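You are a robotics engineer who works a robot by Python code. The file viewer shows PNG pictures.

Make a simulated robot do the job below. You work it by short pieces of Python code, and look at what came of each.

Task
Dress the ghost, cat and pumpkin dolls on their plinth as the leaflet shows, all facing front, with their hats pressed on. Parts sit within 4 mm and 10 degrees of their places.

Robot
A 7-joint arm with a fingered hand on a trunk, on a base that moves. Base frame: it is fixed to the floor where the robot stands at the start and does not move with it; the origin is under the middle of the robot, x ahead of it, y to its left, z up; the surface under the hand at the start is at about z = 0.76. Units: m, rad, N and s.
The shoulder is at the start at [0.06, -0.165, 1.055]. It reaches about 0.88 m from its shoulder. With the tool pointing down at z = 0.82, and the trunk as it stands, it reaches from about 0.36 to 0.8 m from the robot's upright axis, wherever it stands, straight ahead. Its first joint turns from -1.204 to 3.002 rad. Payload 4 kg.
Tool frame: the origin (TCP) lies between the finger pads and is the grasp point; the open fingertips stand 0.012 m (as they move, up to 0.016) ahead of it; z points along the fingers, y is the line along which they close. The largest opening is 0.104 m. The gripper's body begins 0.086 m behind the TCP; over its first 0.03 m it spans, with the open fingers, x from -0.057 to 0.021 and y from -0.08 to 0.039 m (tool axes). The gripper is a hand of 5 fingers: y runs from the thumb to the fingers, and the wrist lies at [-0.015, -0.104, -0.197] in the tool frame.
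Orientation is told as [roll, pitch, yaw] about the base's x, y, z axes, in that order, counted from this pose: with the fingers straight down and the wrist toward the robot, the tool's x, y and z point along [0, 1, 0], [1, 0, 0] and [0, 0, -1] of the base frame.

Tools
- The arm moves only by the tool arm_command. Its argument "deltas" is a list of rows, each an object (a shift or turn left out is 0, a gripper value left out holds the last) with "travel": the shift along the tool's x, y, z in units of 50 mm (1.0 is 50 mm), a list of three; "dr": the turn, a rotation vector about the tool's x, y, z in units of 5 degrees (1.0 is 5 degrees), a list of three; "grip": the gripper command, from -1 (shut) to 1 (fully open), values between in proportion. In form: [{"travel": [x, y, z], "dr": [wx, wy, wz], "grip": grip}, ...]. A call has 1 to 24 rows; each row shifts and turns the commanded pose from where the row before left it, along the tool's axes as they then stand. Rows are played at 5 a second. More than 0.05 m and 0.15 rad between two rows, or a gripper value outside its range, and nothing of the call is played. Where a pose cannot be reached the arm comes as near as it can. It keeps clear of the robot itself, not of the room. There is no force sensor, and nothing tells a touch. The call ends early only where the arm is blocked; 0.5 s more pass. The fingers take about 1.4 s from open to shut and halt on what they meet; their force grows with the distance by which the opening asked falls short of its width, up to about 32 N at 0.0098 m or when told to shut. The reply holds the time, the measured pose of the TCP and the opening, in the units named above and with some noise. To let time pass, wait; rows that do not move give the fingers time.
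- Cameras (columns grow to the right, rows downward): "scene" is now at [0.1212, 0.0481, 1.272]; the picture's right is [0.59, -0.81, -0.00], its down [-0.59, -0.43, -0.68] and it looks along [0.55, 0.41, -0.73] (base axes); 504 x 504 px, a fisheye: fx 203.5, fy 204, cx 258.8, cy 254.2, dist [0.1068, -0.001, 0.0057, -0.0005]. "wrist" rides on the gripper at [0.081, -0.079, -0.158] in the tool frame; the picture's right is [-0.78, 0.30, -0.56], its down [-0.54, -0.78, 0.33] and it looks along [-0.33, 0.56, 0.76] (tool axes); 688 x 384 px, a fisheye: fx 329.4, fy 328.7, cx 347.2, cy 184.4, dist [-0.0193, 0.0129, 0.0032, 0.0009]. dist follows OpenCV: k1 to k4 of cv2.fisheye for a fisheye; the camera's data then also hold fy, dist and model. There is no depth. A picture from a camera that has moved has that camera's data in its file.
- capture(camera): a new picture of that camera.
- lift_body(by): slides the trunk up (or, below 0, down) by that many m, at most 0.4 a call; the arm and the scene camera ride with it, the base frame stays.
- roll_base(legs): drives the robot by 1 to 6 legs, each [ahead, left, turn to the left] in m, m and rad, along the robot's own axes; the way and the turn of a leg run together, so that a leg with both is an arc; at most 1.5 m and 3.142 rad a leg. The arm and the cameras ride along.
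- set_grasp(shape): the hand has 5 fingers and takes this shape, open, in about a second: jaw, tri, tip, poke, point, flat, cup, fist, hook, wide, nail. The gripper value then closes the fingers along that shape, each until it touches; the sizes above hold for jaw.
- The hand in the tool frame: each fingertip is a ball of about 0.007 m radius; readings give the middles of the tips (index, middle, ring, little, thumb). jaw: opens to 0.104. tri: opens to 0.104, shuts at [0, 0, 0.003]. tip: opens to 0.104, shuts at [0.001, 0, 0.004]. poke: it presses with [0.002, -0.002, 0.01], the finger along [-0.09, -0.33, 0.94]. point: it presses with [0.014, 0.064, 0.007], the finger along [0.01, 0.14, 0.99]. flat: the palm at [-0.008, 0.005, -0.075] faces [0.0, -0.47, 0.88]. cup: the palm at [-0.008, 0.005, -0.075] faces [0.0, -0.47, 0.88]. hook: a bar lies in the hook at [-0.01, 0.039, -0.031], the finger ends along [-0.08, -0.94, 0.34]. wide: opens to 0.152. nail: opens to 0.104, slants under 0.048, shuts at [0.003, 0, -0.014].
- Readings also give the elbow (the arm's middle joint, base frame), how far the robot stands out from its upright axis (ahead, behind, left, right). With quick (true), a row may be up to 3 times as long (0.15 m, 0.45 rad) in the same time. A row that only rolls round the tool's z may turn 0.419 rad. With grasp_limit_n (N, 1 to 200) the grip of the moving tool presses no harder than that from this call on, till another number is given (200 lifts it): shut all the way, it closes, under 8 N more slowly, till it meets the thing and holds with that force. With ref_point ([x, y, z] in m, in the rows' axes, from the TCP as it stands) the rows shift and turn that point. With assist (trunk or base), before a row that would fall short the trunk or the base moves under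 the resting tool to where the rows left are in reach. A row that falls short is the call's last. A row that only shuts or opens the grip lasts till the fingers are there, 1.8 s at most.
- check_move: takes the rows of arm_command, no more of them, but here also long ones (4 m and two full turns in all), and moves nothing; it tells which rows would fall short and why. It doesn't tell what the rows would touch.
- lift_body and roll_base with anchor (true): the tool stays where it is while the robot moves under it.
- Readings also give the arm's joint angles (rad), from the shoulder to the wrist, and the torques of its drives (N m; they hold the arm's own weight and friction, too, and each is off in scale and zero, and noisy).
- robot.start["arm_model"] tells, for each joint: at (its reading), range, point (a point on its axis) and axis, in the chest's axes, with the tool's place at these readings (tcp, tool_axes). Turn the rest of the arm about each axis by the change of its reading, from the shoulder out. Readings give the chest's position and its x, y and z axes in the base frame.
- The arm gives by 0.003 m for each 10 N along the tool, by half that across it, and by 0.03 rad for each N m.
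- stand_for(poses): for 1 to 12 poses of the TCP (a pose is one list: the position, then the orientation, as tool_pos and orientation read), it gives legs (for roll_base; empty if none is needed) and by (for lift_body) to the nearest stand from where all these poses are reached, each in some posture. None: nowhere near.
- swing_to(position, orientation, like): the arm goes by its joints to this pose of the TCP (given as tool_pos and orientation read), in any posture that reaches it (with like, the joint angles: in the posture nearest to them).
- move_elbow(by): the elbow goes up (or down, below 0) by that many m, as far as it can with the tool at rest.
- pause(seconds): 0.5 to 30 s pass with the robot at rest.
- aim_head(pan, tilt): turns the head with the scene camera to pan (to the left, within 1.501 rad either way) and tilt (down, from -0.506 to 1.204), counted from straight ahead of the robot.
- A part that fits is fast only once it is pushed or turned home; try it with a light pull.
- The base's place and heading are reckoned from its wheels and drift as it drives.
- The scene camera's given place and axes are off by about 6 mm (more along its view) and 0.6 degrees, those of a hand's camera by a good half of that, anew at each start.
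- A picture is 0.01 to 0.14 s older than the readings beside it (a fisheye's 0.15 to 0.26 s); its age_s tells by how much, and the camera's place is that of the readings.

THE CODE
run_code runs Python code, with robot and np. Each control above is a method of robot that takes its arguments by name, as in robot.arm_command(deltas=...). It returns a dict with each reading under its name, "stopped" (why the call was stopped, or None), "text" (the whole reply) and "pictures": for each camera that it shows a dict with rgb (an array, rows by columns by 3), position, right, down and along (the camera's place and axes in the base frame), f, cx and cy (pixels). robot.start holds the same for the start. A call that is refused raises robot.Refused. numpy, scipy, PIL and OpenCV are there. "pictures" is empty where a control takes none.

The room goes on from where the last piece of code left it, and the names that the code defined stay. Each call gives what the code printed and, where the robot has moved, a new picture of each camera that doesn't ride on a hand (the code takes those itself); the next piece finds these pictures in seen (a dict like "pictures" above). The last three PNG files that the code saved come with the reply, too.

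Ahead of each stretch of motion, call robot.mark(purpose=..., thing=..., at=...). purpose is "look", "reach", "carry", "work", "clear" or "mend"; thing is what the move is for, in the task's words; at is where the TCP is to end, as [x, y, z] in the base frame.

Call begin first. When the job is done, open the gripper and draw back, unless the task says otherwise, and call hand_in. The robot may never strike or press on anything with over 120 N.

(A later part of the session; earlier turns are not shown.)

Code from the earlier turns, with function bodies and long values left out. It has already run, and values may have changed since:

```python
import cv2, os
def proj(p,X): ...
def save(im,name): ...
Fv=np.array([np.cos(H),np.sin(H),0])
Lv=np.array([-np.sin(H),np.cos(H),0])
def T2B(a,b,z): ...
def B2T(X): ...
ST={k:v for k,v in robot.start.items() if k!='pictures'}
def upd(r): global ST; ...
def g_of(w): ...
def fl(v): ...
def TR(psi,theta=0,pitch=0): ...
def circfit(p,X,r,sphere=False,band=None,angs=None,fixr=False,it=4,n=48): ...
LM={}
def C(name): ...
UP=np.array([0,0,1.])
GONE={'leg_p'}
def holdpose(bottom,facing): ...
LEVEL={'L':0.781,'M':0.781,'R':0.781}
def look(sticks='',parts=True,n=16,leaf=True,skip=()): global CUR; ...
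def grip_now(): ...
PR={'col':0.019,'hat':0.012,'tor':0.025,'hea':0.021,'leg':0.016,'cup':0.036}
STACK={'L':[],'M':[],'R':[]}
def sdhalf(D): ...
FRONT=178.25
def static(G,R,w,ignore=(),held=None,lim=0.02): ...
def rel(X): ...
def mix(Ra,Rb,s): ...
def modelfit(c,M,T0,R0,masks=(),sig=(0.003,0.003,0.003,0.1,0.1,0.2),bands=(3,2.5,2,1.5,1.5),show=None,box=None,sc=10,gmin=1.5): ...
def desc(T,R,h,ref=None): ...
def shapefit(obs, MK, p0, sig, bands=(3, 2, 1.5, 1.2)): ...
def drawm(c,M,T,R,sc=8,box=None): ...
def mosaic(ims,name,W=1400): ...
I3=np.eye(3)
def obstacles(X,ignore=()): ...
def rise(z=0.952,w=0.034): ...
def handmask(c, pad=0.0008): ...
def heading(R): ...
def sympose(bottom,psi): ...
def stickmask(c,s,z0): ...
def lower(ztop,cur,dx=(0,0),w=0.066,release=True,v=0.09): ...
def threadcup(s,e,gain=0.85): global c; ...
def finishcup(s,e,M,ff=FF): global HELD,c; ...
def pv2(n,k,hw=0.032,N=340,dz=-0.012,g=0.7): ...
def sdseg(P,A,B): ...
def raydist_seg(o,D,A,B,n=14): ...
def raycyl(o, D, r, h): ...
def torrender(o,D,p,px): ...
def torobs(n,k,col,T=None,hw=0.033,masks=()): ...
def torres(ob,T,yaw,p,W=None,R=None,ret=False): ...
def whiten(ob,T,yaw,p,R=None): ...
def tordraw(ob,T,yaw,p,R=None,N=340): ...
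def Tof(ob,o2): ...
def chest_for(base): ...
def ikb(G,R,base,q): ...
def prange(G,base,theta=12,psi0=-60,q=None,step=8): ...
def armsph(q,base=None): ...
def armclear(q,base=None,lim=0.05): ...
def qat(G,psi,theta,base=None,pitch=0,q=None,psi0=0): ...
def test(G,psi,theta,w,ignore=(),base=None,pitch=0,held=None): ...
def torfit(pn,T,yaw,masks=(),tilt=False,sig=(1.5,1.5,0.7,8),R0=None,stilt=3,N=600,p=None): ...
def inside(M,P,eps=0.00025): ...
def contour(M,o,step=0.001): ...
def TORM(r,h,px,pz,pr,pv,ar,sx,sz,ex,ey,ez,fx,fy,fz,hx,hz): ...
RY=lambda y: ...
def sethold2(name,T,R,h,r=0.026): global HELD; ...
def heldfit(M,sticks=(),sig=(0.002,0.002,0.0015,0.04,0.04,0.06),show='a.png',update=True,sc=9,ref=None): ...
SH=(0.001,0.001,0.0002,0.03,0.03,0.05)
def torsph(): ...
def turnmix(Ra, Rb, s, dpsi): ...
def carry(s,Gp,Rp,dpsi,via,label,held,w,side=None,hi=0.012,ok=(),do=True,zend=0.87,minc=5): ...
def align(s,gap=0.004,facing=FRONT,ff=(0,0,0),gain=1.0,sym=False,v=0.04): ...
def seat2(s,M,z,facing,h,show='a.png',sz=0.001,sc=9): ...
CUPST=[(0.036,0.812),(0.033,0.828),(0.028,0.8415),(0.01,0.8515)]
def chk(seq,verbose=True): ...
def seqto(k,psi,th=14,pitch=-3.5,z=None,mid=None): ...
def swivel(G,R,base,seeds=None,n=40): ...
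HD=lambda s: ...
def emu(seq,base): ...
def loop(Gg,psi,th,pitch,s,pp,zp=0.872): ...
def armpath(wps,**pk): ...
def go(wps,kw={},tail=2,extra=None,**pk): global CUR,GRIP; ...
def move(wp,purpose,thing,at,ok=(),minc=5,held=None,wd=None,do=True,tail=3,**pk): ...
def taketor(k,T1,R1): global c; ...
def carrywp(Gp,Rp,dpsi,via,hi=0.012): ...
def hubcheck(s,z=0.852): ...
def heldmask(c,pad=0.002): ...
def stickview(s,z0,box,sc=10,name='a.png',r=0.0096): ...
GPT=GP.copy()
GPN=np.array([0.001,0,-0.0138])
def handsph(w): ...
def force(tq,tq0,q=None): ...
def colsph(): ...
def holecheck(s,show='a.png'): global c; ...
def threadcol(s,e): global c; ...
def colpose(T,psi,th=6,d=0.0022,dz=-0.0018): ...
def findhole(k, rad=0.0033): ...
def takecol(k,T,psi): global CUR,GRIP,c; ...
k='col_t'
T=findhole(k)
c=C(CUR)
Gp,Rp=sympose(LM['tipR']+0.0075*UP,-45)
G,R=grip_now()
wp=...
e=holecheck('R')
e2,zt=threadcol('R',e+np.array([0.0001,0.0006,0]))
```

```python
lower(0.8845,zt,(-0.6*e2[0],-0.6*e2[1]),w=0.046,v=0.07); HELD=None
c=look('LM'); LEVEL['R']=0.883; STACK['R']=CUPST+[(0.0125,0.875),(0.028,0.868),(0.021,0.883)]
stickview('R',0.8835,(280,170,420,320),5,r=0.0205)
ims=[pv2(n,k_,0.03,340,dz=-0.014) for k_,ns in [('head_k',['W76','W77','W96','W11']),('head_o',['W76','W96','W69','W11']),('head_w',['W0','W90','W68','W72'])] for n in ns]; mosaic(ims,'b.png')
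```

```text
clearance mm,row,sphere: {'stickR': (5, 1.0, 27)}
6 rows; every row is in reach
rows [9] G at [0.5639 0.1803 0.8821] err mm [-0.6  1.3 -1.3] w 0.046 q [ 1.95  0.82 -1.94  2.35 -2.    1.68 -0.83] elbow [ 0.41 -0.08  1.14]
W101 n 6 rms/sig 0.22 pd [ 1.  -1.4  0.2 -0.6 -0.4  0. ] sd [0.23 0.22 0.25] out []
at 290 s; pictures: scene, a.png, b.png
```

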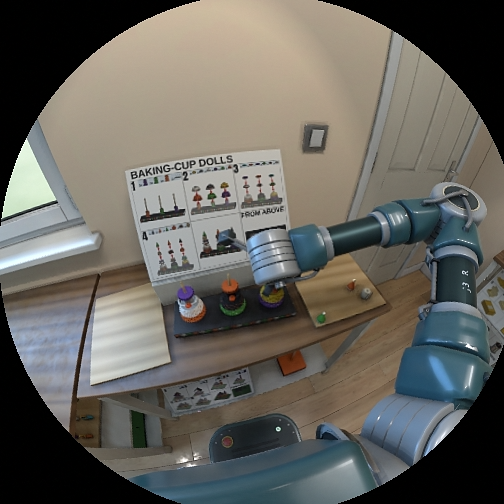

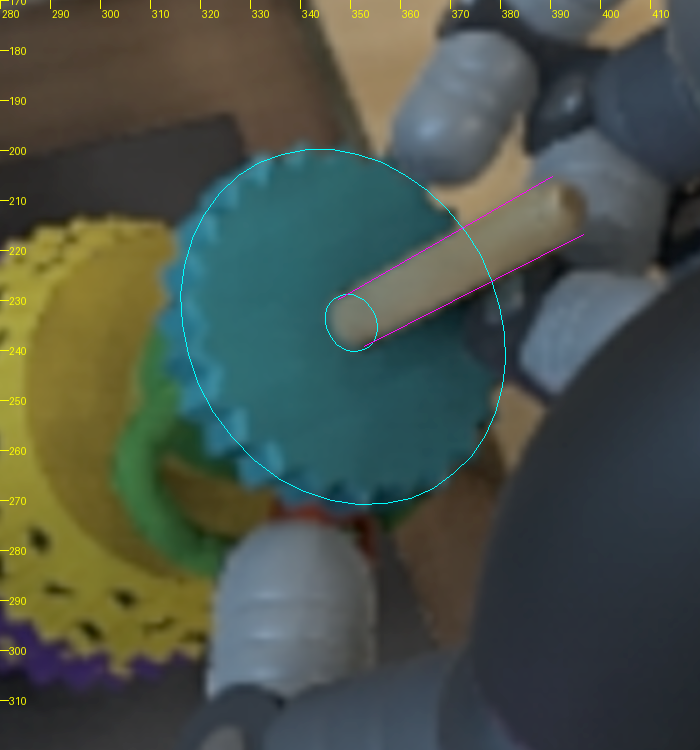

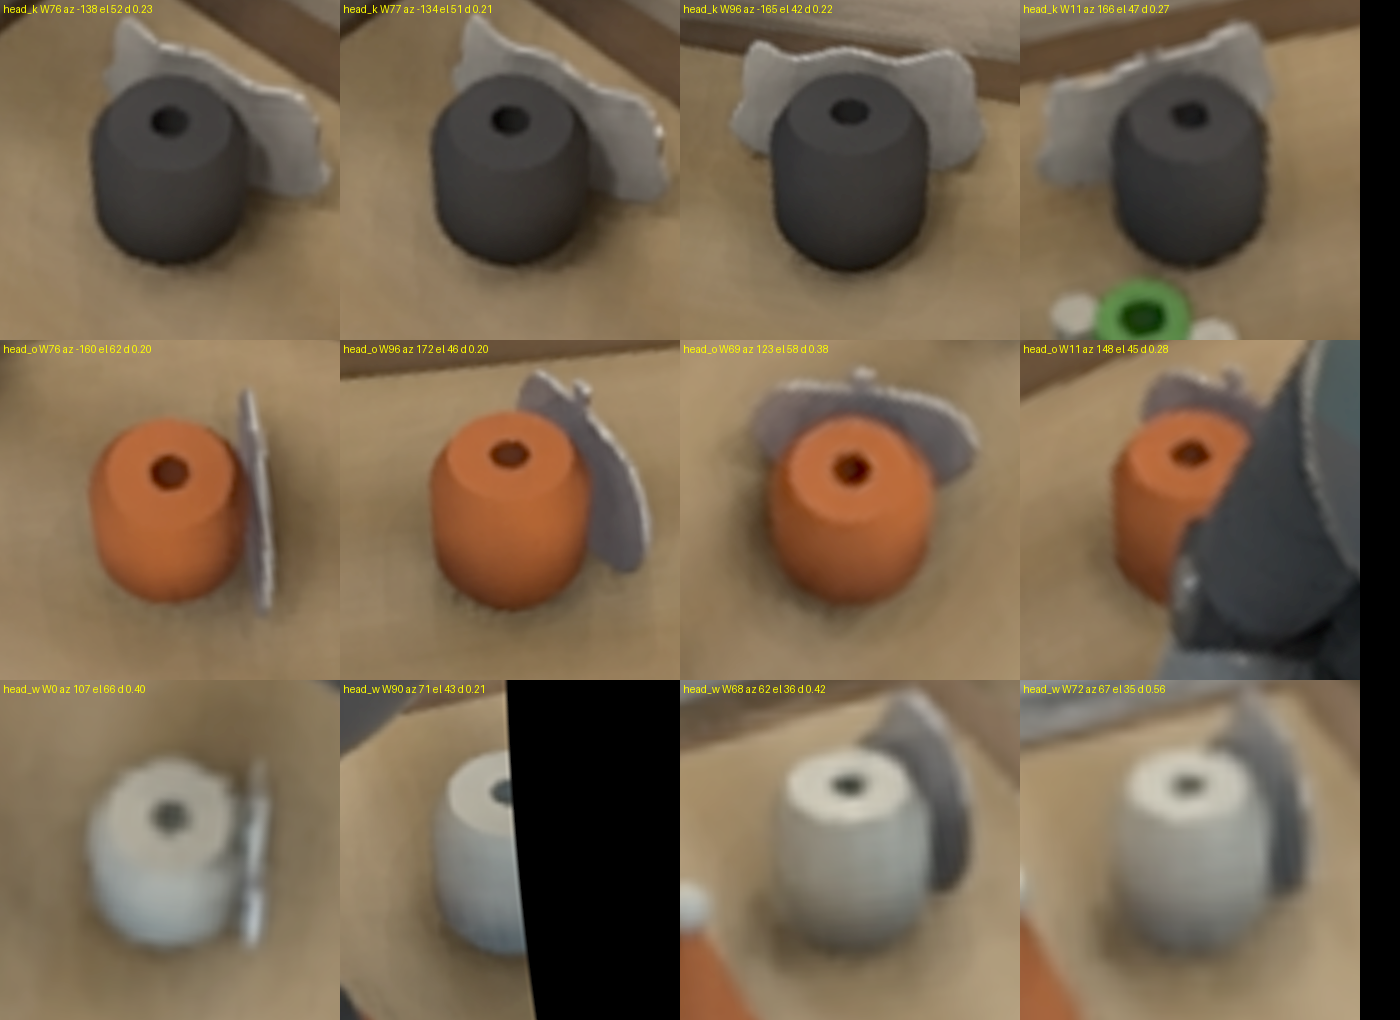

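```python
def HEADM(rt,r,z1,z2,h,rb): return [('cyl',0,0,-z1,0,r,rt,'t'),('cyl',0,0,-z2,-z1,r,r,'bt'),('cyl',0,0,-h,-z2,rb,r,'b'),('ring',0,0,0,0.0033)]
hp=np.array([10.8,13.8,7,22,28.8,10.8])*1e-3
OB=[('W76','head_o'),('W96','head_o'),('W76','head_k'),('W96','head_k'),('W77','head_k'),('W5','head_o'),('W68','head_w')]
for it in range(2):
    ob=[]
    for n,k_ in OB:
        c_=C(n); Tc,Rc=modelfit(c_,HEADM(*hp),LM[k_],I3,[],sig=(0.001,0.001,0.0002,1e-4,1e-4,1e-4),bands=(2,1.5,1.2)); ob.append((c_,Tc,Rc))
        if it: print(n,end=' '); desc(Tc,Rc,0.029,LM[k_])
    hp=shapefit(ob,HEADM,hp,np.array([1,1,2,2,1,1])*1e-3,bands=(1.8,1.3)); print((hp*1e3).round(1))
MH=HEADM(*hp)
mosaic([drawm(c_,MH,Tc,Rc,sc=int(1.5*np.linalg.norm(c_['position']-Tc)/0.06)) for c_,Tc,Rc in ob],'a.png')
def plateimg(n,T,yaw,d=0.0145,R=None,N=8):
    R=RY(yaw) if R is None else R; Y,Z_=np.meshgrid(np.arange(30*N,-30*N,-1)/N*1e-3,np.arange(15*N,-32*N,-1)/N*1e-3); X=T+np.stack([d+0*Y,Y,Z_],-1)@R.T; uv=proj(C(n),X).astype(np.float32)
    im=cv2.remap(C(n)['rgb'],uv[...,0],uv[...,1],cv2.INTER_CUBIC); im=np.ascontiguousarray((255*(im/255.)**0.75).astype(np.uint8))
    for y in range(0,60*N,10*N): im[::4,y]=(255,255,0)
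    for z in range(5*N,47*N,10*N): im[z,::4]=(255,255,0)
    return im
mosaic([plateimg(n,LM['head_k'],10,N=5) for n in ['W76','W77','W96','W11']]+[plateimg(n,LM['head_o'],-66,N=5) for n in ['W96','W69','W11','W61']]+[plateimg(n,LM['head_w'],-165,N=5) for n in ['W68','W65','W69','W72']],'b.png')
```

```text
[10.4 13.9  6.3 23.  29.5 10.4]
W76 top [ 0.8016 -0.0356  0.7979] tilt(a,b) [-0.  0.] facing 346.7 rms 0.28 | top-ref [-0.3 -0.   0.1] bottom-ref [ -0.3  -0.  -28.9]
W96 top [ 0.8014 -0.0355  0.798 ] tilt(a,b) [ 0. -0.] facing 346.7 rms 0.33 | top-ref [-0.5  0.1  0.3] bottom-ref [ -0.5   0.1 -28.7]
W76 top [0.8149 0.0256 0.7979] tilt(a,b) [0. 0.] facing 346.7 rms 0.27 | top-ref [-0.3 -0.2  0.1] bottom-ref [ -0.3  -0.2 -28.9]
W96 top [0.8146 0.0257 0.798 ] tilt(a,b) [0. 0.] facing 346.7 rms 0.28 | top-ref [-0.5 -0.1  0.2] bottom-ref [ -0.5  -0.1 -28.8]
W77 top [0.815  0.0256 0.7979] tilt(a,b) [0. 0.] facing 346.7 rms 0.29 | top-ref [-0.2 -0.3  0.2] bottom-ref [ -0.2  -0.3 -28.8]
W5 top [ 0.8015 -0.0356  0.7978] tilt(a,b) [-0. -0.] facing 346.7 rms 0.36 | top-ref [-0.5 -0.1  0.1] bottom-ref [ -0.5  -0.1 -28.9]
W68 top [ 0.5079 -0.1145  0.7977] tilt(a,b) [-0. -0.] facing 346.7 rms 0.32 | top-ref [0.3 0.2 0. ] bottom-ref [  0.3   0.2 -29. ]
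[10.4 13.9  6.3 23.3 29.7 10.4]
at 290 s; pictures: a.png, b.png
```

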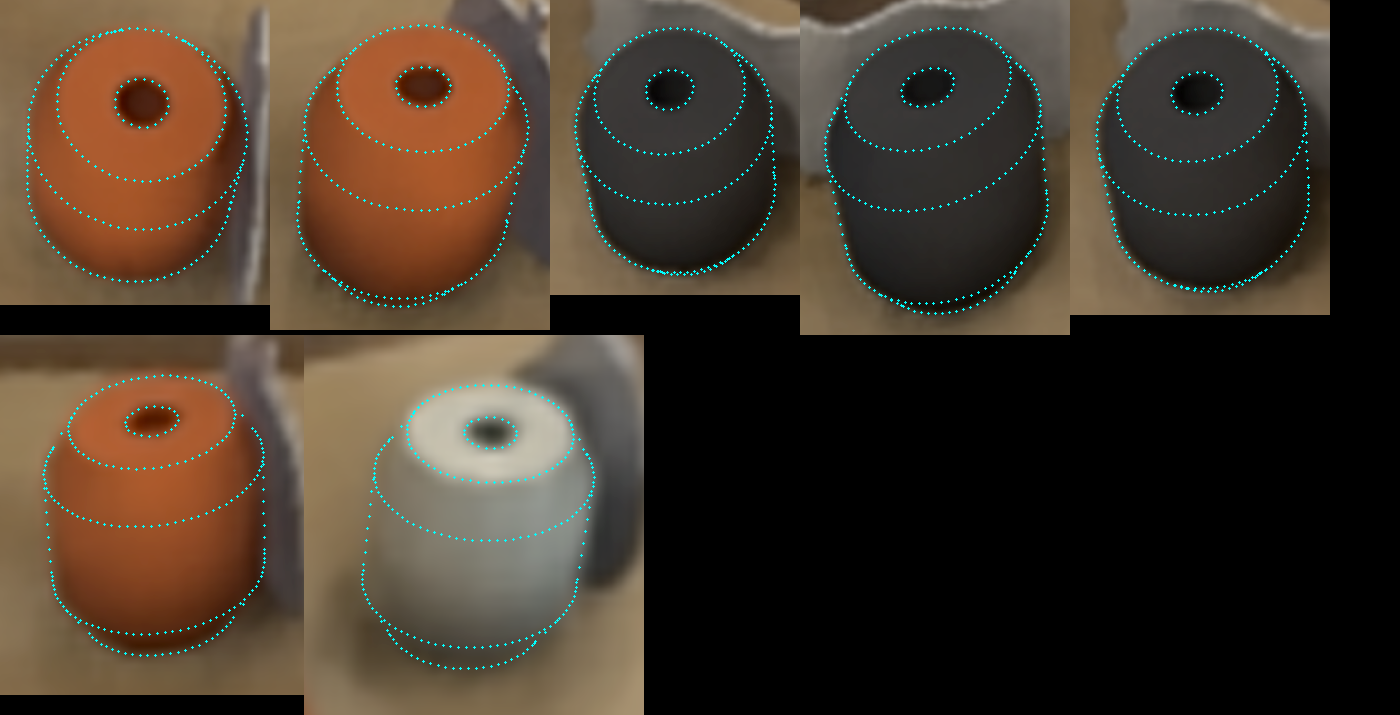

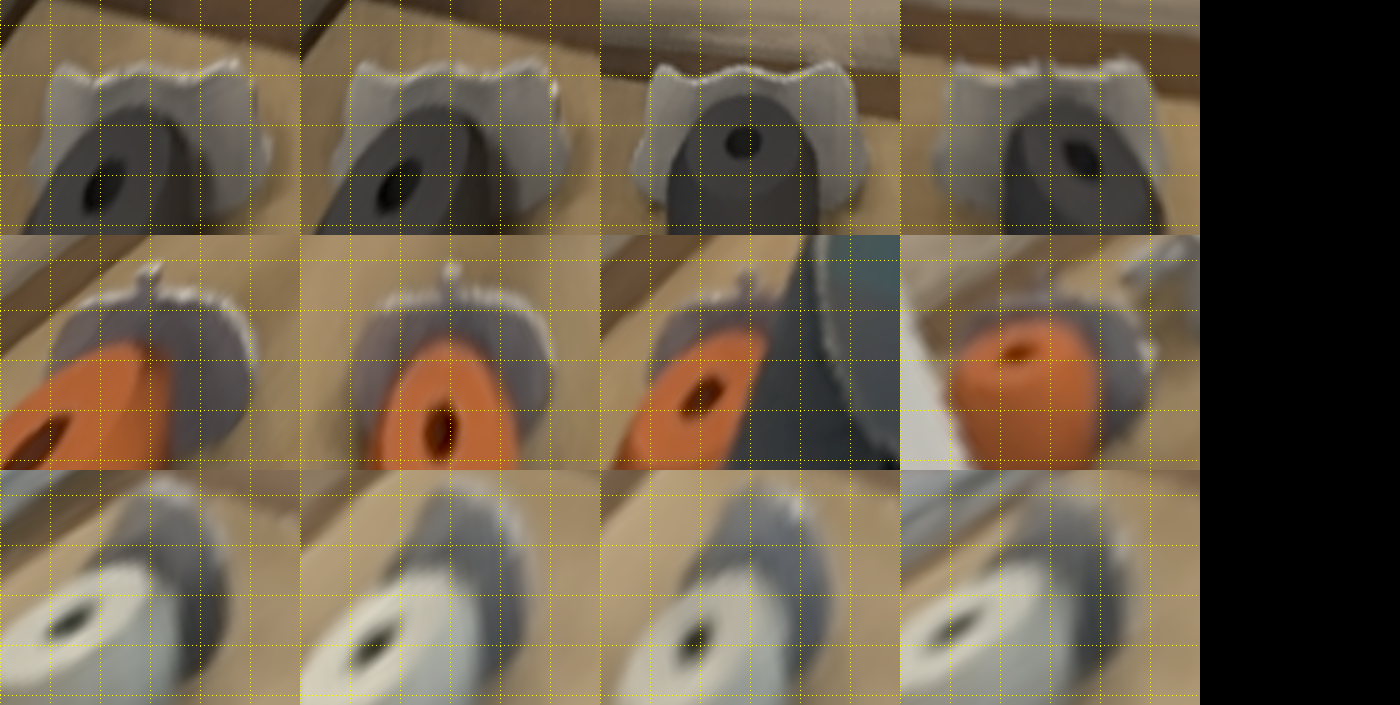

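```python
hp=np.array([10.4,13.9,6.3,23.0,29.3,10.4])*1e-3; HH=0.029
PL={'head_k':[(0,1.5),(5,0.8),(9.5,-1),(13,0.8),(17,2.5),(19.5,-1.5),(21,-8),(22,-14),(23.7,-18),(22,-24),(17,-27),(0,-28)],
    'head_o':[(0,9),(1.5,8),(1.8,4),(8,4),(13,2.3),(17.5,-2),(20,-8),(20.8,-13),(19,-21),(13,-27),(0,-28)],
    'head_w':[(0,12.5),(5,11.5),(9,7),(13,-1),(15.5,-9),(15.5,-18),(13,-25),(8,-28),(0,-28)]}
def platepoly(k):
    P=np.array(PL[k],float)*1e-3; return np.vstack([P,(P*[-1,1])[-2:0:-1]])
from matplotlib.path import Path as _P
```

```text
Traceback (most recent call last):
  File "code161", line 7, in <module>
    from matplotlib.path import Path as _P
ModuleNotFoundError: No module named 'matplotlib'
at 290 s; pictures: none, as the robot has not moved
```

```python
PMASK={}
for k_ in PL:
    m=np.zeros((600,600),np.uint8); cv2.fillPoly(m,[np.round((platepoly(k_)+[0.03,0.04])*1e4).astype(np.int32)],1); PMASK[k_]=cv2.erode(m,np.ones((7,7),np.uint8))
PX=0.0148
_contour1=contour; _inside1=inside
def inside(M,P,eps=0.00025):
    o=_inside1([m for m in M if m[0]!='plate'],P,eps)
    for m in M:
        if m[0]=='plate':
            i=np.clip(((P[...,2]+0.04)*1e4).astype(int),0,599); j=np.clip(((P[...,1]+0.03)*1e4).astype(int),0,599); o|=(np.abs(P[...,0]-PX)<0.0005)&(PMASK[m[1]][i,j]>0)
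    return o
def contour(M,o,step=0.001):
    P0,T0=_contour1([m for m in M if m[0]!='plate'],o,step); P=[P0];T=[T0]
    for m in M:
        if m[0]=='plate':
            Q=platepoly(m[1])
            for A,B in zip(Q,np.roll(Q,-1,0)):
                n=max(1,int(np.linalg.norm(B-A)/step)); t=(np.arange(n)[:,None]+0.5)/n; d=np.r_[0,(B-A)/np.linalg.norm(B-A)]; nv=np.array([0,-d[2],d[1]]); X=np.c_[np.full(n,PX),A+t*(B-A)]
                nv=nv*np.sign(nv@(X[0]-[PX,0,-0.012])); v=o-X[0]; X[:,0]-=0.0006*np.sign(v[0])*np.sign(v@nv)
                if A[1]>-0.024 or B[1]>-0.024: P.append(X); T.append(np.tile(d,(n,1)))
    P=np.vstack(P); T=np.vstack(T); d=o-P; d/=np.linalg.norm(d,axis=1)[:,None]
    vis=~inside(M,P[:,None]+np.arange(0.0008,0.05,0.0005)[None,:,None]*d[:,None],0.0002).any(1)
    return P[vis],T[vis]
def HM(k):
    rt,r,z1,z2,h,rb=hp; return [('cyl',0,0,-z1,0,r,rt,'t'),('cyl',0,0,-z2,-z1,r,r,''),('cyl',0,0,-h,-z2,rb,r,'bt'),('ring',0,0,0,0.0033),('plate',k)]
hy={'head_k':10,'head_o':-66,'head_w':-165}; ims=[]
for n,k_ in [('W76','head_k'),('W96','head_k'),('W11','head_k'),('W76','head_o'),('W96','head_o'),('W69','head_o'),('W0','head_w'),('W68','head_w'),('W69','head_w')]:
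    c_=C(n); Tc,Rc=modelfit(c_,HM(k_),LM[k_],RY(hy[k_]),[],sig=(0.001,0.001,0.0002,1e-4,1e-4,0.1),bands=(2,1.5,1.2)); print(n,k_,end=' '); desc(Tc,Rc,HH,LM[k_]); ims.append(drawm(c_,HM(k_),Tc,Rc,sc=int(1.3*np.linalg.norm(c_['position']-Tc)/0.06)))
mosaic(ims,'a.png')
GP=GPT.copy(); SHAPE='tip'; PR['hea']=0.0145
_ob2=obstacles
def obstacles(X,ignore=()):
    D=_ob2(X,ignore)
    def pl(T,yaw,k):
        Y=(X-T)@RY(yaw); Q=np.array(PL[k])*1e-3; return sdhalf([np.abs(Y[:,0]-PX)-0.001,np.abs(Y[:,1])-Q[:,0].max(),Y[:,2]-Q[:,1].max(),-0.029-Y[:,2]])
    for k in hy:
        if k not in GONE and not any(('plate'+k).startswith(i) for i in ignore): D['plate'+k]=pl(LM[k],hy[k],k)
    for s,k in HEADON.items():
        if not any(('dollplate'+s).startswith(i) for i in ignore): D['dollplate'+s]=pl(np.r_[LM['tip'+s][:2],0.9125],FRONT,k)
    return D
HEADON={}
for k_,ps,th in [('head_k',10,16),('head_k',10,20),('head_o',24,4),('head_o',24,8),('head_w',-165,6),('head_w',-255,6)]:
    print(k_,ps,th,static(LM[k_]-0.011*UP,TR(ps,th),0.04,['table',k_],lim=0.025))
for s,ps,th in [('M',-182,16),('M',-182,20),('R',-92,6),('L',-182,6),('L',-272,6)]:
    print(s,ps,th,static(np.r_[LM['tip'+s][:2],0.9015],TR(ps,th),0.04,['table'],lim=0.03))
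```

```text
W76 head_k top [0.8148 0.0256 0.7979] tilt(a,b) [0. 0.] facing 10.7 rms 0.32 | top-ref [-0.3 -0.2  0.1] bottom-ref [ -0.3  -0.2 -28.9]
W96 head_k top [0.8143 0.0256 0.7982] tilt(a,b) [0. 0.] facing 10.1 rms 0.35 | top-ref [-0.8 -0.2  0.5] bottom-ref [ -0.8  -0.2 -28.5]
W11 head_k top [0.8148 0.0259 0.7979] tilt(a,b) [ 0. -0.] facing 9.7 rms 0.32 | top-ref [-0.3  0.   0.1] bottom-ref [ -0.3   0.  -28.9]
W76 head_o top [ 0.8017 -0.0355  0.7978] tilt(a,b) [0. 0.] facing 294.2 rms 0.22 | top-ref [-0.3 -0.   0.1] bottom-ref [ -0.3  -0.  -28.9]
W96 head_o top [ 0.8016 -0.0354  0.7978] tilt(a,b) [ 0. -0.] facing 293.8 rms 0.35 | top-ref [-0.4  0.1  0.1] bottom-ref [ -0.4   0.1 -28.9]
W69 head_o top [ 0.8014 -0.0352  0.7977] tilt(a,b) [ 0. -0.] facing 294.8 rms 0.33 | top-ref [-0.5  0.3 -0. ] bottom-ref [ -0.5   0.3 -29. ]
W0 head_w top [ 0.5074 -0.1146  0.7977] tilt(a,b) [-0. -0.] facing 195.7 rms 0.25 | top-ref [-0.2  0.1  0. ] bottom-ref [ -0.2   0.1 -29. ]
W68 head_w top [ 0.508  -0.1146  0.7976] tilt(a,b) [-0. -0.] facing 193.4 rms 0.35 | top-ref [0.4 0.1 0. ] bottom-ref [  0.4   0.1 -29. ]
W69 head_w top [ 0.508  -0.1142  0.7975] tilt(a,b) [0. 0.] facing 191.9 rms 0.43 | top-ref [ 0.4  0.5 -0.1] bottom-ref [  0.4   0.5 -29.1]
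head_k 10 16 {'platehead_k': (4, 0.0, 0), 'platehead_o': (7, 0.0, 43), 'head_o': (12, 0.0, 43), 'wall': (15, 0.0, 5), 'leaflet': (23, 0.0, 60)}
head_k 10 20 {'platehead_o': (3, 0.0, 43), 'platehead_k': (4, 0.0, 0), 'head_o': (9, 0.0, 43), 'wall': (15, 0.0, 5)}
head_o 24 4 {'platehead_o': (1, 0.0, 27), 'platehead_k': (19, 0.0, 2), 'wall': (24, 0.0, 40)}
head_o 24 8 {'platehead_o': (0, 0.0, 27), 'platehead_k': (20, 0.0, 2), 'wall': (23, 0.0, 40)}
head_w -165 6 {'hat_o': (-1, 0.0, 13), 'platehead_w': (0, 0.0, 26)}
head_w -255 6 {'hat_o': (4, 0.0, 34), 'platehead_w': (11, 0.0, 0)}
M -182 16 {'stickM': (8, 0.0, 27), 'dollM6': (12, 0.0, 10), 'dollM4': (23, 0.0, 0), 'dollM5': (25, 0.0, 10)}
M -182 20 {'stickM': (10, 0.0, 27), 'dollM6': (12, 0.0, 10), 'dollM4': (23, 0.0, 0), 'dollM5': (25, 0.0, 10)}
R -92 6 {'stickR': (4, 0.0, 27), 'dollR6': (12, 0.0, 10), 'dollR4': (23, 0.0, 0), 'dollR5': (25, 0.0, 10)}
L -182 6 {'stickL': (4, 0.0, 27), 'dollL6': (12, 0.0, 10), 'dollL4': (23, 0.0, 0), 'dollL5': (25, 0.0, 10)}
L -272 6 {'stickL': (4, 0.0, 27), 'dollL6': (12, 0.0, 10), 'dollL4': (23, 0.0, 0), 'dollL5': (25, 0.0, 10)}
at 290 s; pictures: a.png
```

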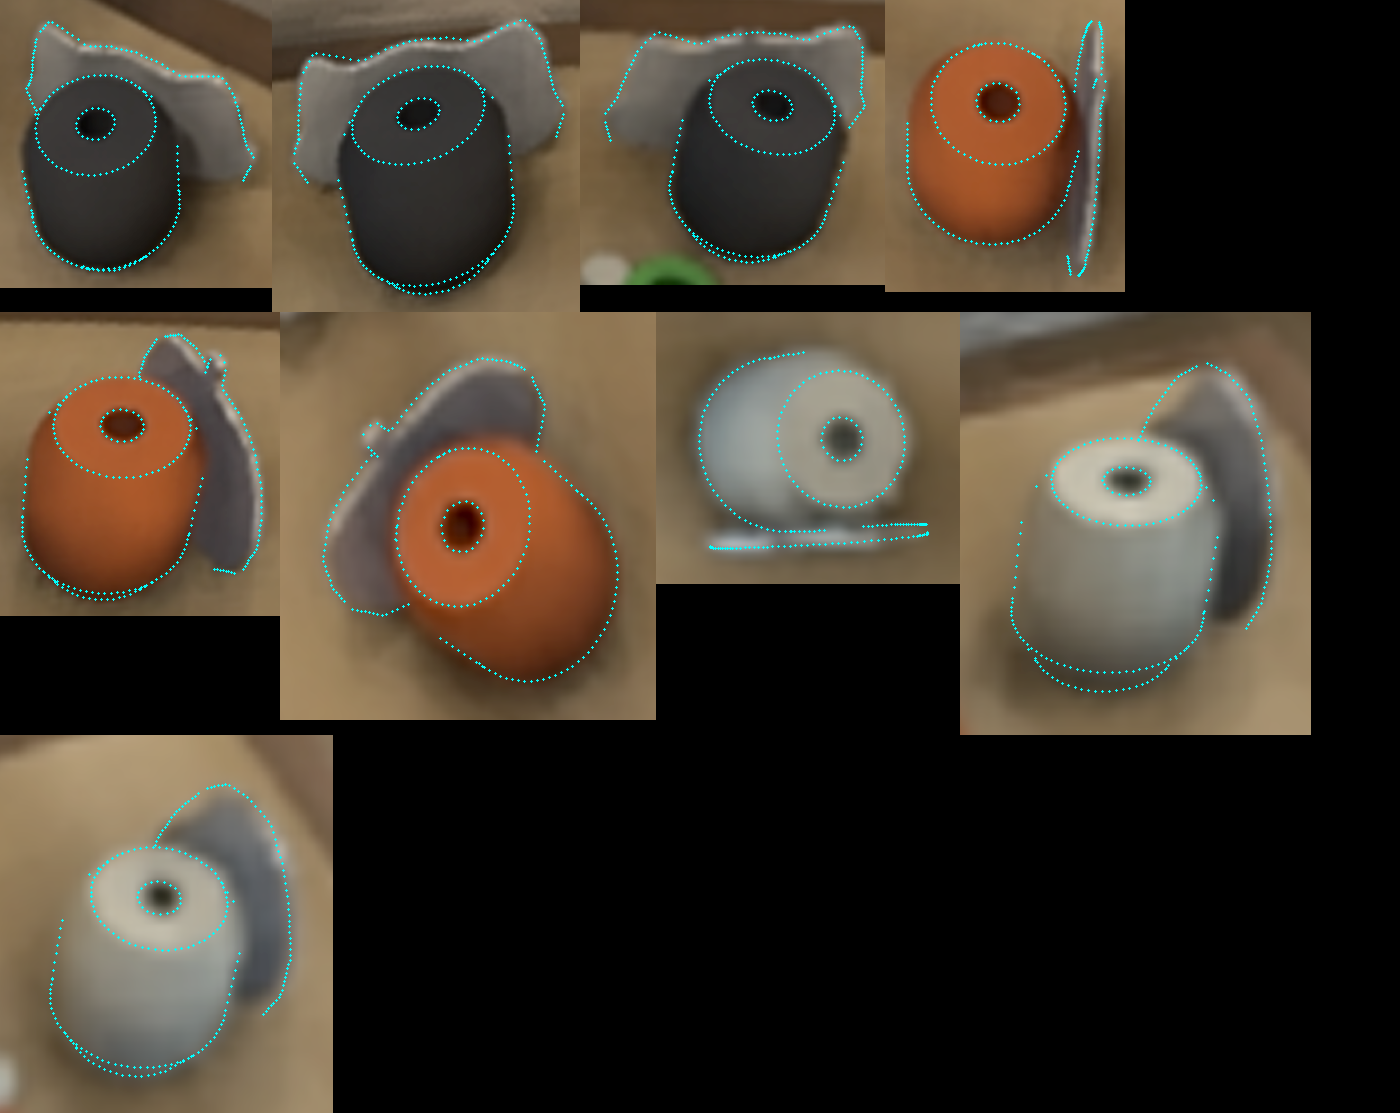

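```python
hy={'head_k':10.2,'head_o':-65.8,'head_w':-165.5}
G,R=grip_now(); up=(np.r_[G[:2],0.935],R)
def hk(ps,th):
    Gg=LM['head_k']-0.011*UP; A=[(T2B(0.60,0.07,0.94),TR(-35,10)),(T2B(0.70,0.0,0.90),TR(-15,th)),(Gg+0.06*UP,TR(ps,th))]
    return [up]+A+[(Gg,TR(ps,th)),A[2],(T2B(0.71,-0.02,0.89),TR(-25,th)),(T2B(0.60,0.0,0.94),TR(-70,th)),(T2B(0.565,0.10,0.965),TR(-120,th)),(T2B(0.565,0.20,0.97),TR(-160,th)),(HD('M')+0.01*UP,TR(-192+ps,th)),(np.r_[HD('M')[:2],0.90],TR(-192+ps,th))]
for ps,th in [(10,14),(5,14),(0,14)]: print(ps,th,end=' '); chk(hk(ps,th))
Gw=LM['head_w']-0.011*UP
S=[up,(T2B(0.56,0.1,0.96),TR(-110,8)),(T2B(0.55,0.0,0.94),TR(-182,8)),(Gw+0.08*UP,TR(-250,6)),(Gw,TR(-255,6)),(Gw+0.08*UP,TR(-255,6)),(T2B(0.56,0.1,0.965),TR(-262,6)),(HD('L')+0.012*UP,TR(-272,6)),(np.r_[HD('L')[:2],0.90],TR(-272,6)),(HD('L')+0.012*UP,TR(-272,6)),(T2B(0.57,0.1,0.96),TR(-290,6)),(T2B(0.68,-0.03,0.9),TR(-320,6)),(LM['head_o']+0.05*UP,TR(-336,6)),(LM['head_o']-0.01*UP,TR(-336,6))]
chk(S);
for ps in (-245,-255,-262):
    for th in (0,3,6): print(ps,th,static(Gw,TR(ps,th),0.04,['table','head_w'],lim=0.025))
```

```text
10 14 would fall short: row 4, 5, 6 (row 4: joint 7 at its end (1 is at the shoulder); short by 0.015 m and 0.052 rad; another posture of the arm reaches the last pose; with assist the robot looks for a place from which the rows are in reach)
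5 14 every row is in reach
0 14 every row is in reach
every row is in reach
-245 0 {'platehead_w': (7, 0.0, 0), 'hat_o': (8, 0.0, 35)}
-245 3 {'hat_o': (5, 0.0, 35), 'platehead_w': (7, 0.0, 0)}
-245 6 {'hat_o': (3, 0.0, 35), 'platehead_w': (7, 0.0, 0)}
-255 0 {'hat_o': (9, 0.0, 35), 'platehead_w': (11, 0.0, 0)}
-255 3 {'hat_o': (6, 0.0, 34), 'platehead_w': (11, 0.0, 0)}
-255 6 {'hat_o': (4, 0.0, 34), 'platehead_w': (11, 0.0, 0)}
-262 0 {'hat_o': (8, 0.0, 34), 'platehead_w': (9, 0.0, 10)}
-262 3 {'hat_o': (6, 0.0, 34), 'platehead_w': (9, 0.0, 10)}
-262 6 {'hat_o': (4, 0.0, 34), 'platehead_w': (9, 0.0, 10)}
at 290 s; pictures: scene
```

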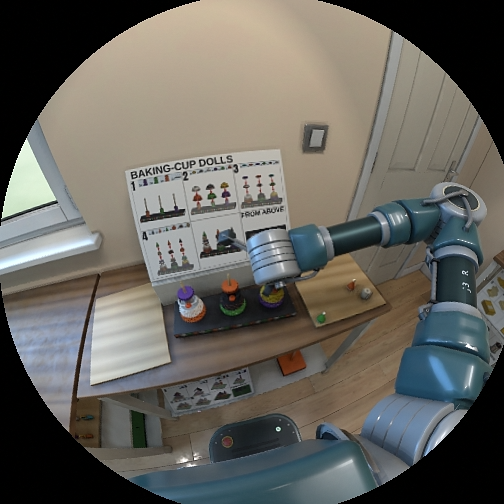

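```python
GP=GPN.copy(); SHAPE='nail'; r0=rise(0.962,0.046); robot.mark(purpose='clear',thing='teal collar',at=fl(r0[0])); go([r0],v=0.16,tail=0)
GP=GPT.copy(); SHAPE='tip'; k='head_k'; robot.mark(purpose='reach',thing='cat head',at=fl(LM[k]))
r=upd(robot.set_grasp(shape='tip')); GRIP=1.0; CUR=None
c=look('LM'); G,R=grip_now(); print(B2T(G))
Rg=TR(4,14); Gg=LM[k]-0.011*UP+0.0007*Fv
wp=[(T2B(0.585,0.11,0.945),TR(-36,9),g_of(0.07)),(T2B(0.66,0.015,0.915),TR(-20,13),g_of(0.042)),(T2B(0.76,0.005,0.875),TR(-3,15),None),(Gg+0.06*UP,Rg,None),(Gg+0.028*UP,Rg,None)]
move(wp,'reach','cat head',Gg,ok=[k,'plate'+k],v=0.22,blend=0.02,do=False)
```

```text
rows [5] G at [0.5648 0.1798 0.9623] err mm [0.2 1.2 0.3] w 0.046 q [ 2.11  0.84 -1.82  2.31 -1.78  1.76 -0.95] elbow [ 0.39 -0.08  1.17]
W102 n 20 rms/sig 0.18 pd [ 0.1 -1.1  0.7 -0.4 -0.3 -1.1] sd [0.22 0.24 0.19] out []
[0.5655 0.1791 0.946 ]
clearance mm,row,sphere: {'head_k': (11, 12.0, 10), 'platehead_k': (12, 12.0, 0), 'leaflet': (12, 12.0, 60), 'wall': (14, 12.0, 5)}
arm {} q end [ 1.35  0.9  -1.34  1.15 -1.6   0.89 -2.94] 0.0
12 rows; every row is in reach
at 296 s; pictures: scene
```

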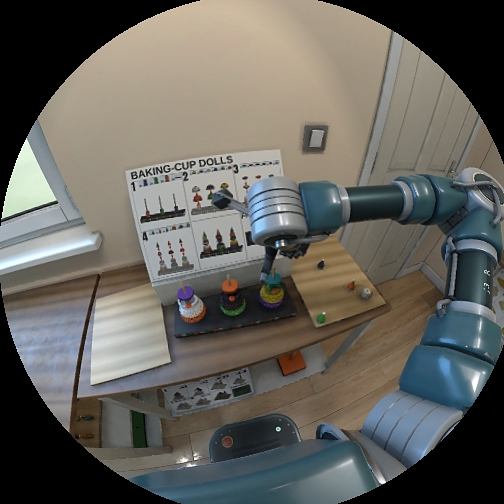

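```python
Rg=TR(3,15.5); wp[-2]=(Gg+0.06*UP-0.004*Lv,Rg,None); wp[-1]=(Gg+0.026*UP,Rg,None)
r=chk([(g,R_) for g,R_,_ in wp]+[(Gg,Rg)]); assert 'every row' in r['text']
move(wp,'reach','cat head',Gg,ok=[k,'plate'+k],v=0.2,blend=0.02)
def headlook(k):
    global c
    c=look('LMR',skip=[k]); T=findhole(k); c=C(CUR); T1,R1=modelfit(c,HM(k),T,RY(hy[k]),handmask(c,0.0015),sig=(0.001,0.001,0.0002,1e-4,1e-4,0.05),show='a.png'); desc(T1,R1,HH,LM[k]); print(rel(T1)); save(c['rgb'],'b.png'); return T1,R1
T1,R1=headlook(k)
```

```text
every row is in reach
clearance mm,row,sphere: {'head_k': (10, 13.0, 10), 'platehead_k': (10, 13.0, 0), 'wall': (14, 13.0, 5), 'leaflet': (15, 13.0, 60)}
arm {} q end [ 1.33  0.9  -1.31  1.15 -1.59  0.89 -2.93] 0.0
13 rows; every row is in reach
rows [16] G at [0.8139 0.0246 0.8123] err mm [-2.  -1.2 -0.5] w 0.0425 q [ 1.62  0.92 -1.82  1.18 -1.33  0.71 -2.93] elbow [ 0.4  -0.1   1.06]
W103 no features
W103 no features
W103 n 1 rms/sig 0.21 pd [-0.2 -0.9 -0.  -0.4  0.1 -0.2] sd [0.43 0.3  0.74] out []
top [0.8151 0.0259 0.798 ] tilt(a,b) [-0. -0.] facing 9.5 rms 0.52 | top-ref [-0.   0.1  0.2] bottom-ref [ -0.    0.1 -28.8]
[  2.2   1.8 -14.3]
at 302 s; pictures: scene, a.png, b.png
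```

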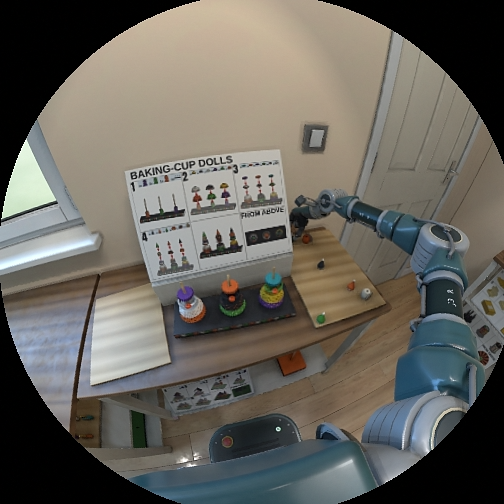

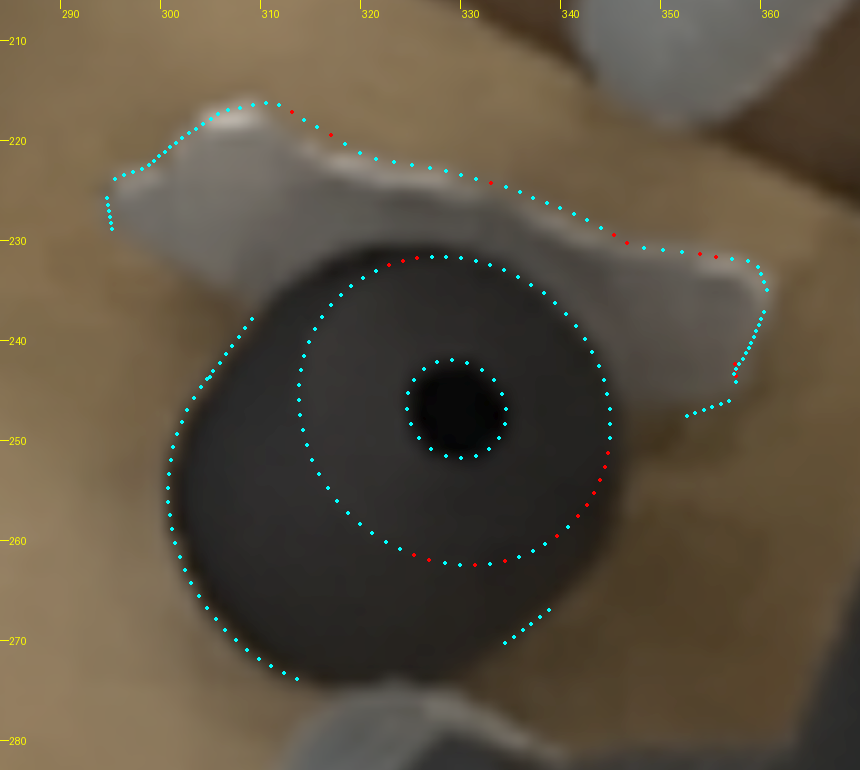

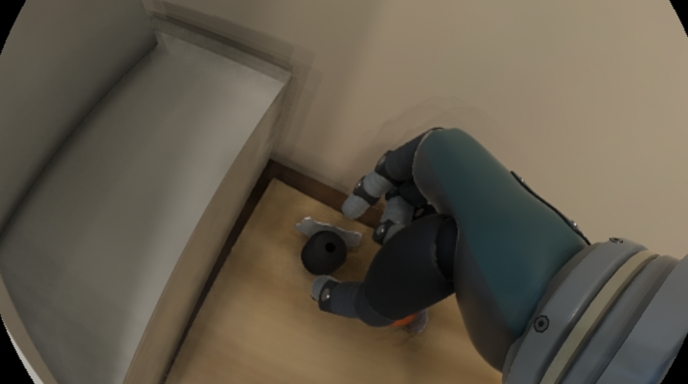

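```python
def takehead(k,T1,R1,dy=0.0,dz=-0.011,R=None,force=4):
    global c
    G,R0=grip_now(); R=R0 if R is None else R; y=R[:,1].copy(); Gg=T1+dz*UP+dy*y; o=static(Gg,R,0.042,[k,'table']); print(o); assert all(v[0]>=1 for v in o.values())
    go([(Gg+0.016*UP,R,g_of(0.041)),(Gg,R,None)],v=0.05,blend=0.003,extra=[-1],tail=1,kw={'grasp_limit_n':force}); GONE.add(k)
    c=look(); T2=circfit(c,T1,0.0033)[0]; T2=circfit(c,T2,0.0033)[0]; print('moved',np.round(B2T(T2-T1)*1e3,1),'rel',rel(T2),ST['width'],ST['fingertips'][0],ST['fingertips'][4])
    Tc,Rc=modelfit(c,HM(k),T2,R1,handmask(c,0.0012),sig=(0.002,0.002,0.0004,0.03,0.03,0.1),show='a.png'); desc(Tc,Rc,HH,T1); print(rel(Tc)); sethold2(k,Tc,Rc,HH); HELD['rb']=0.014
takehead(k,T1,R1,dy=0.0007)
```

```text
{'platehead_k': (5, 0.0, 0), 'platehead_o': (8, 0.0, 43), 'leaflet': (9, 0.0, 60), 'head_o': (10, 0.0, 43), 'wall': (14, 0.0, 5)}
rows [5] G at [0.8166 0.0277 0.7875] err mm [0.7 1.7 0.6] w 0.0237 q [ 1.58  0.9  -1.85  1.15 -1.3   0.65 -2.95] elbow [ 0.41 -0.1   1.05]
W104 no features
W104 no features
moved [1.6 1.  0. ] rel [-0.7  0.1 10.4] 0.0237 [0.0003, 0.0199, 0.004] [0.0008, -0.02, 0.0026]
top [0.8165 0.0271 0.7983] tilt(a,b) [0.4 0.4] facing 10.7 rms 0.41 | top-ref [1.4 1.1 0.4] bottom-ref [  1.2   0.9 -28.6]
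[-0.6 -0.1 10.8]
at 304 s; pictures: scene, a.png
```

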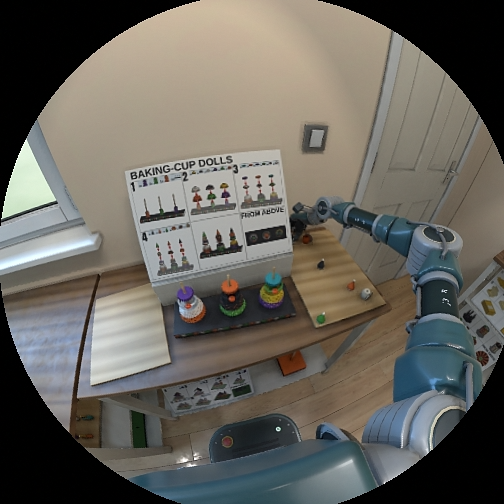

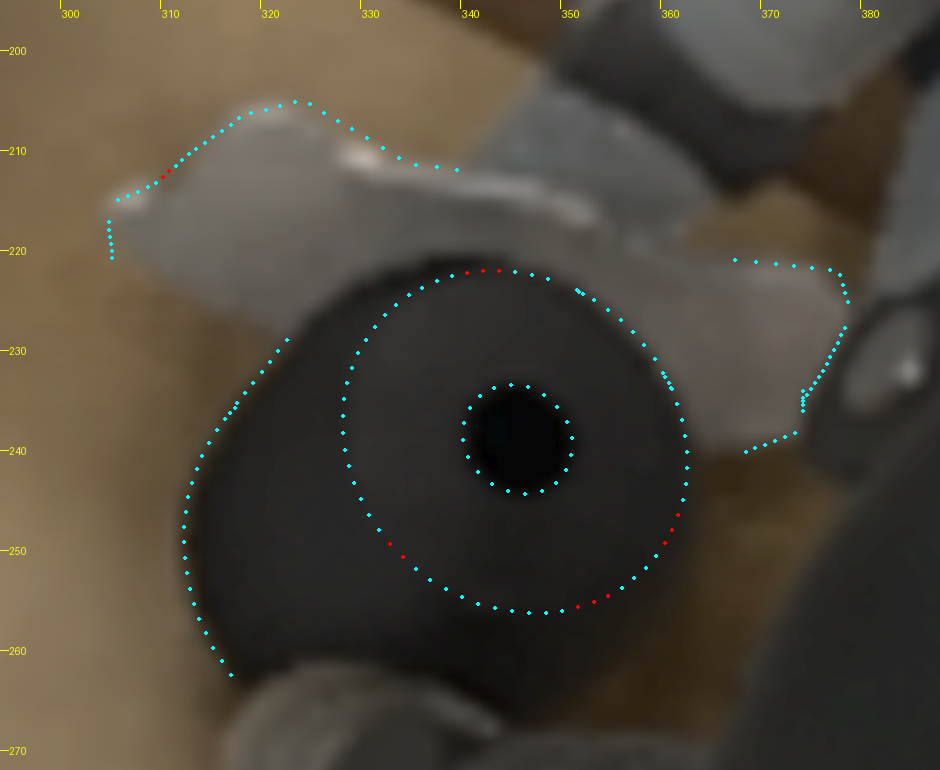

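```python
def headsph():
    Q=platepoly(HELD['name']); S=[[0,0,-0.008,0.014],[0,0,-0.0185,0.0135]]+[[PX,y,z,0.002] for y,z in Q]
    S=np.array(S); S[:,:3]=HELD['top']+S[:,:3]@HELD['R'].T; return S
Gp,Rp=holdpose(LM['tipM']+0.0078*UP,FRONT); G,R=grip_now(); dp=(heading(Rp)-heading(R))%360-360; print(B2T(Gp),heading(Rp),dp,Rp.T@UP)
via=[(G+0.05*UP-0.004*Fv-0.003*Lv,0.005),(T2B(0.76,0.0,0.875),0.06),(T2B(0.68,-0.015,0.905),0.2),(T2B(0.60,0.01,0.94),0.42),(T2B(0.568,0.10,0.965),0.66),(T2B(0.565,0.19,0.968),0.86),(Gp+0.014*UP-0.035*Lv,0.975)]
wp=carrywp(Gp,Rp,dp,via,0.009); move(wp,'carry','cat head',np.r_[Gp[:2],0.90],held=headsph(),wd=0.03,do=False,v=0.26,w=0.735); chk([(g,R_) for g,R_,_ in wp]+[(Gp-0.05*UP,Rp)]);
```

```text
[0.5702 0.2902 0.9501] 170.22038071195834 -192.42189927947 [ 0.2692  0.0018 -0.9631]
clearance mm,row,sphere: {'table': (0, 0.0, 68), 'stickM': (2, 28.0, 68), 'leaflet': (7, 0.0, 60), 'platehead_o': (9, 0.0, 43), 'head_o': (11, 0.0, 43), 'wall': (16, 0.0, 5), 'stickR': (19, 21.3, 68)}
arm {} q end [ 1.9   0.28 -1.83  1.34 -0.69  1.95  1.35] 0.0
28 rows; every row is in reach
every row is in reach
at 304 s; pictures: scene
```

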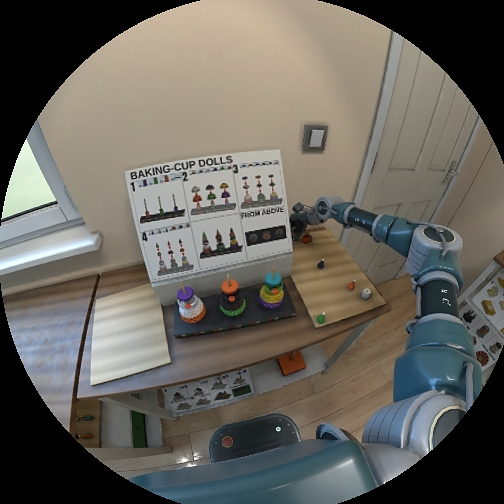

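```python
move(wp,'carry','cat head',np.r_[Gp[:2],0.90],held=headsph(),wd=0.03,ok=['stickM'],v=0.26,w=0.735)
c=look('LMR'); Tc,Rc=heldfit(HM(k),sig=SH,ref=LM['tipM']); stickview('M',0.8835,(265,200,375,310),8,name='b.png',r=0.0205); save(c['rgb'],'c.png')
```

```text
clearance mm,row,sphere: {'table': (0, 0.0, 68), 'stickM': (2, 28.0, 68), 'leaflet': (7, 0.0, 60), 'platehead_o': (9, 0.0, 43), 'head_o': (11, 0.0, 43), 'wall': (16, 0.0, 5), 'stickR': (19, 21.3, 68)}
arm {} q end [ 1.9   0.28 -1.83  1.34 -0.69  1.95  1.35] 0.0
28 rows; every row is in reach
rows [24, 7] G at [0.5708 0.2855 0.9497] err mm [ 0.6 -4.7 -0.4] w 0.0236 q [ 2.09  0.21 -2.14  1.36 -0.5   1.83  1.16] elbow [0.47 0.1  1.21]
W105 n 3 rms/sig 0.25 pd [ 0.2 -0.1  0.1 -0.   0.   0.1] sd [0.44 0.46 0.6 ] out []
top [0.5714 0.2859 0.9606] tilt(a,b) [-0.1 -0.5] facing 179.2 rms 0.45 | top-ref [ 1.  -4.9 36.5] bottom-ref [ 1.  -4.7  7.5]
  slip [ 0.2 -0.1  0. ] rot [ 0.5 -0.2  0.4] rel [-0.6 -0.4 10.8] w 0.0236
at 311 s; pictures: scene, a.png, b.png, c.png
```

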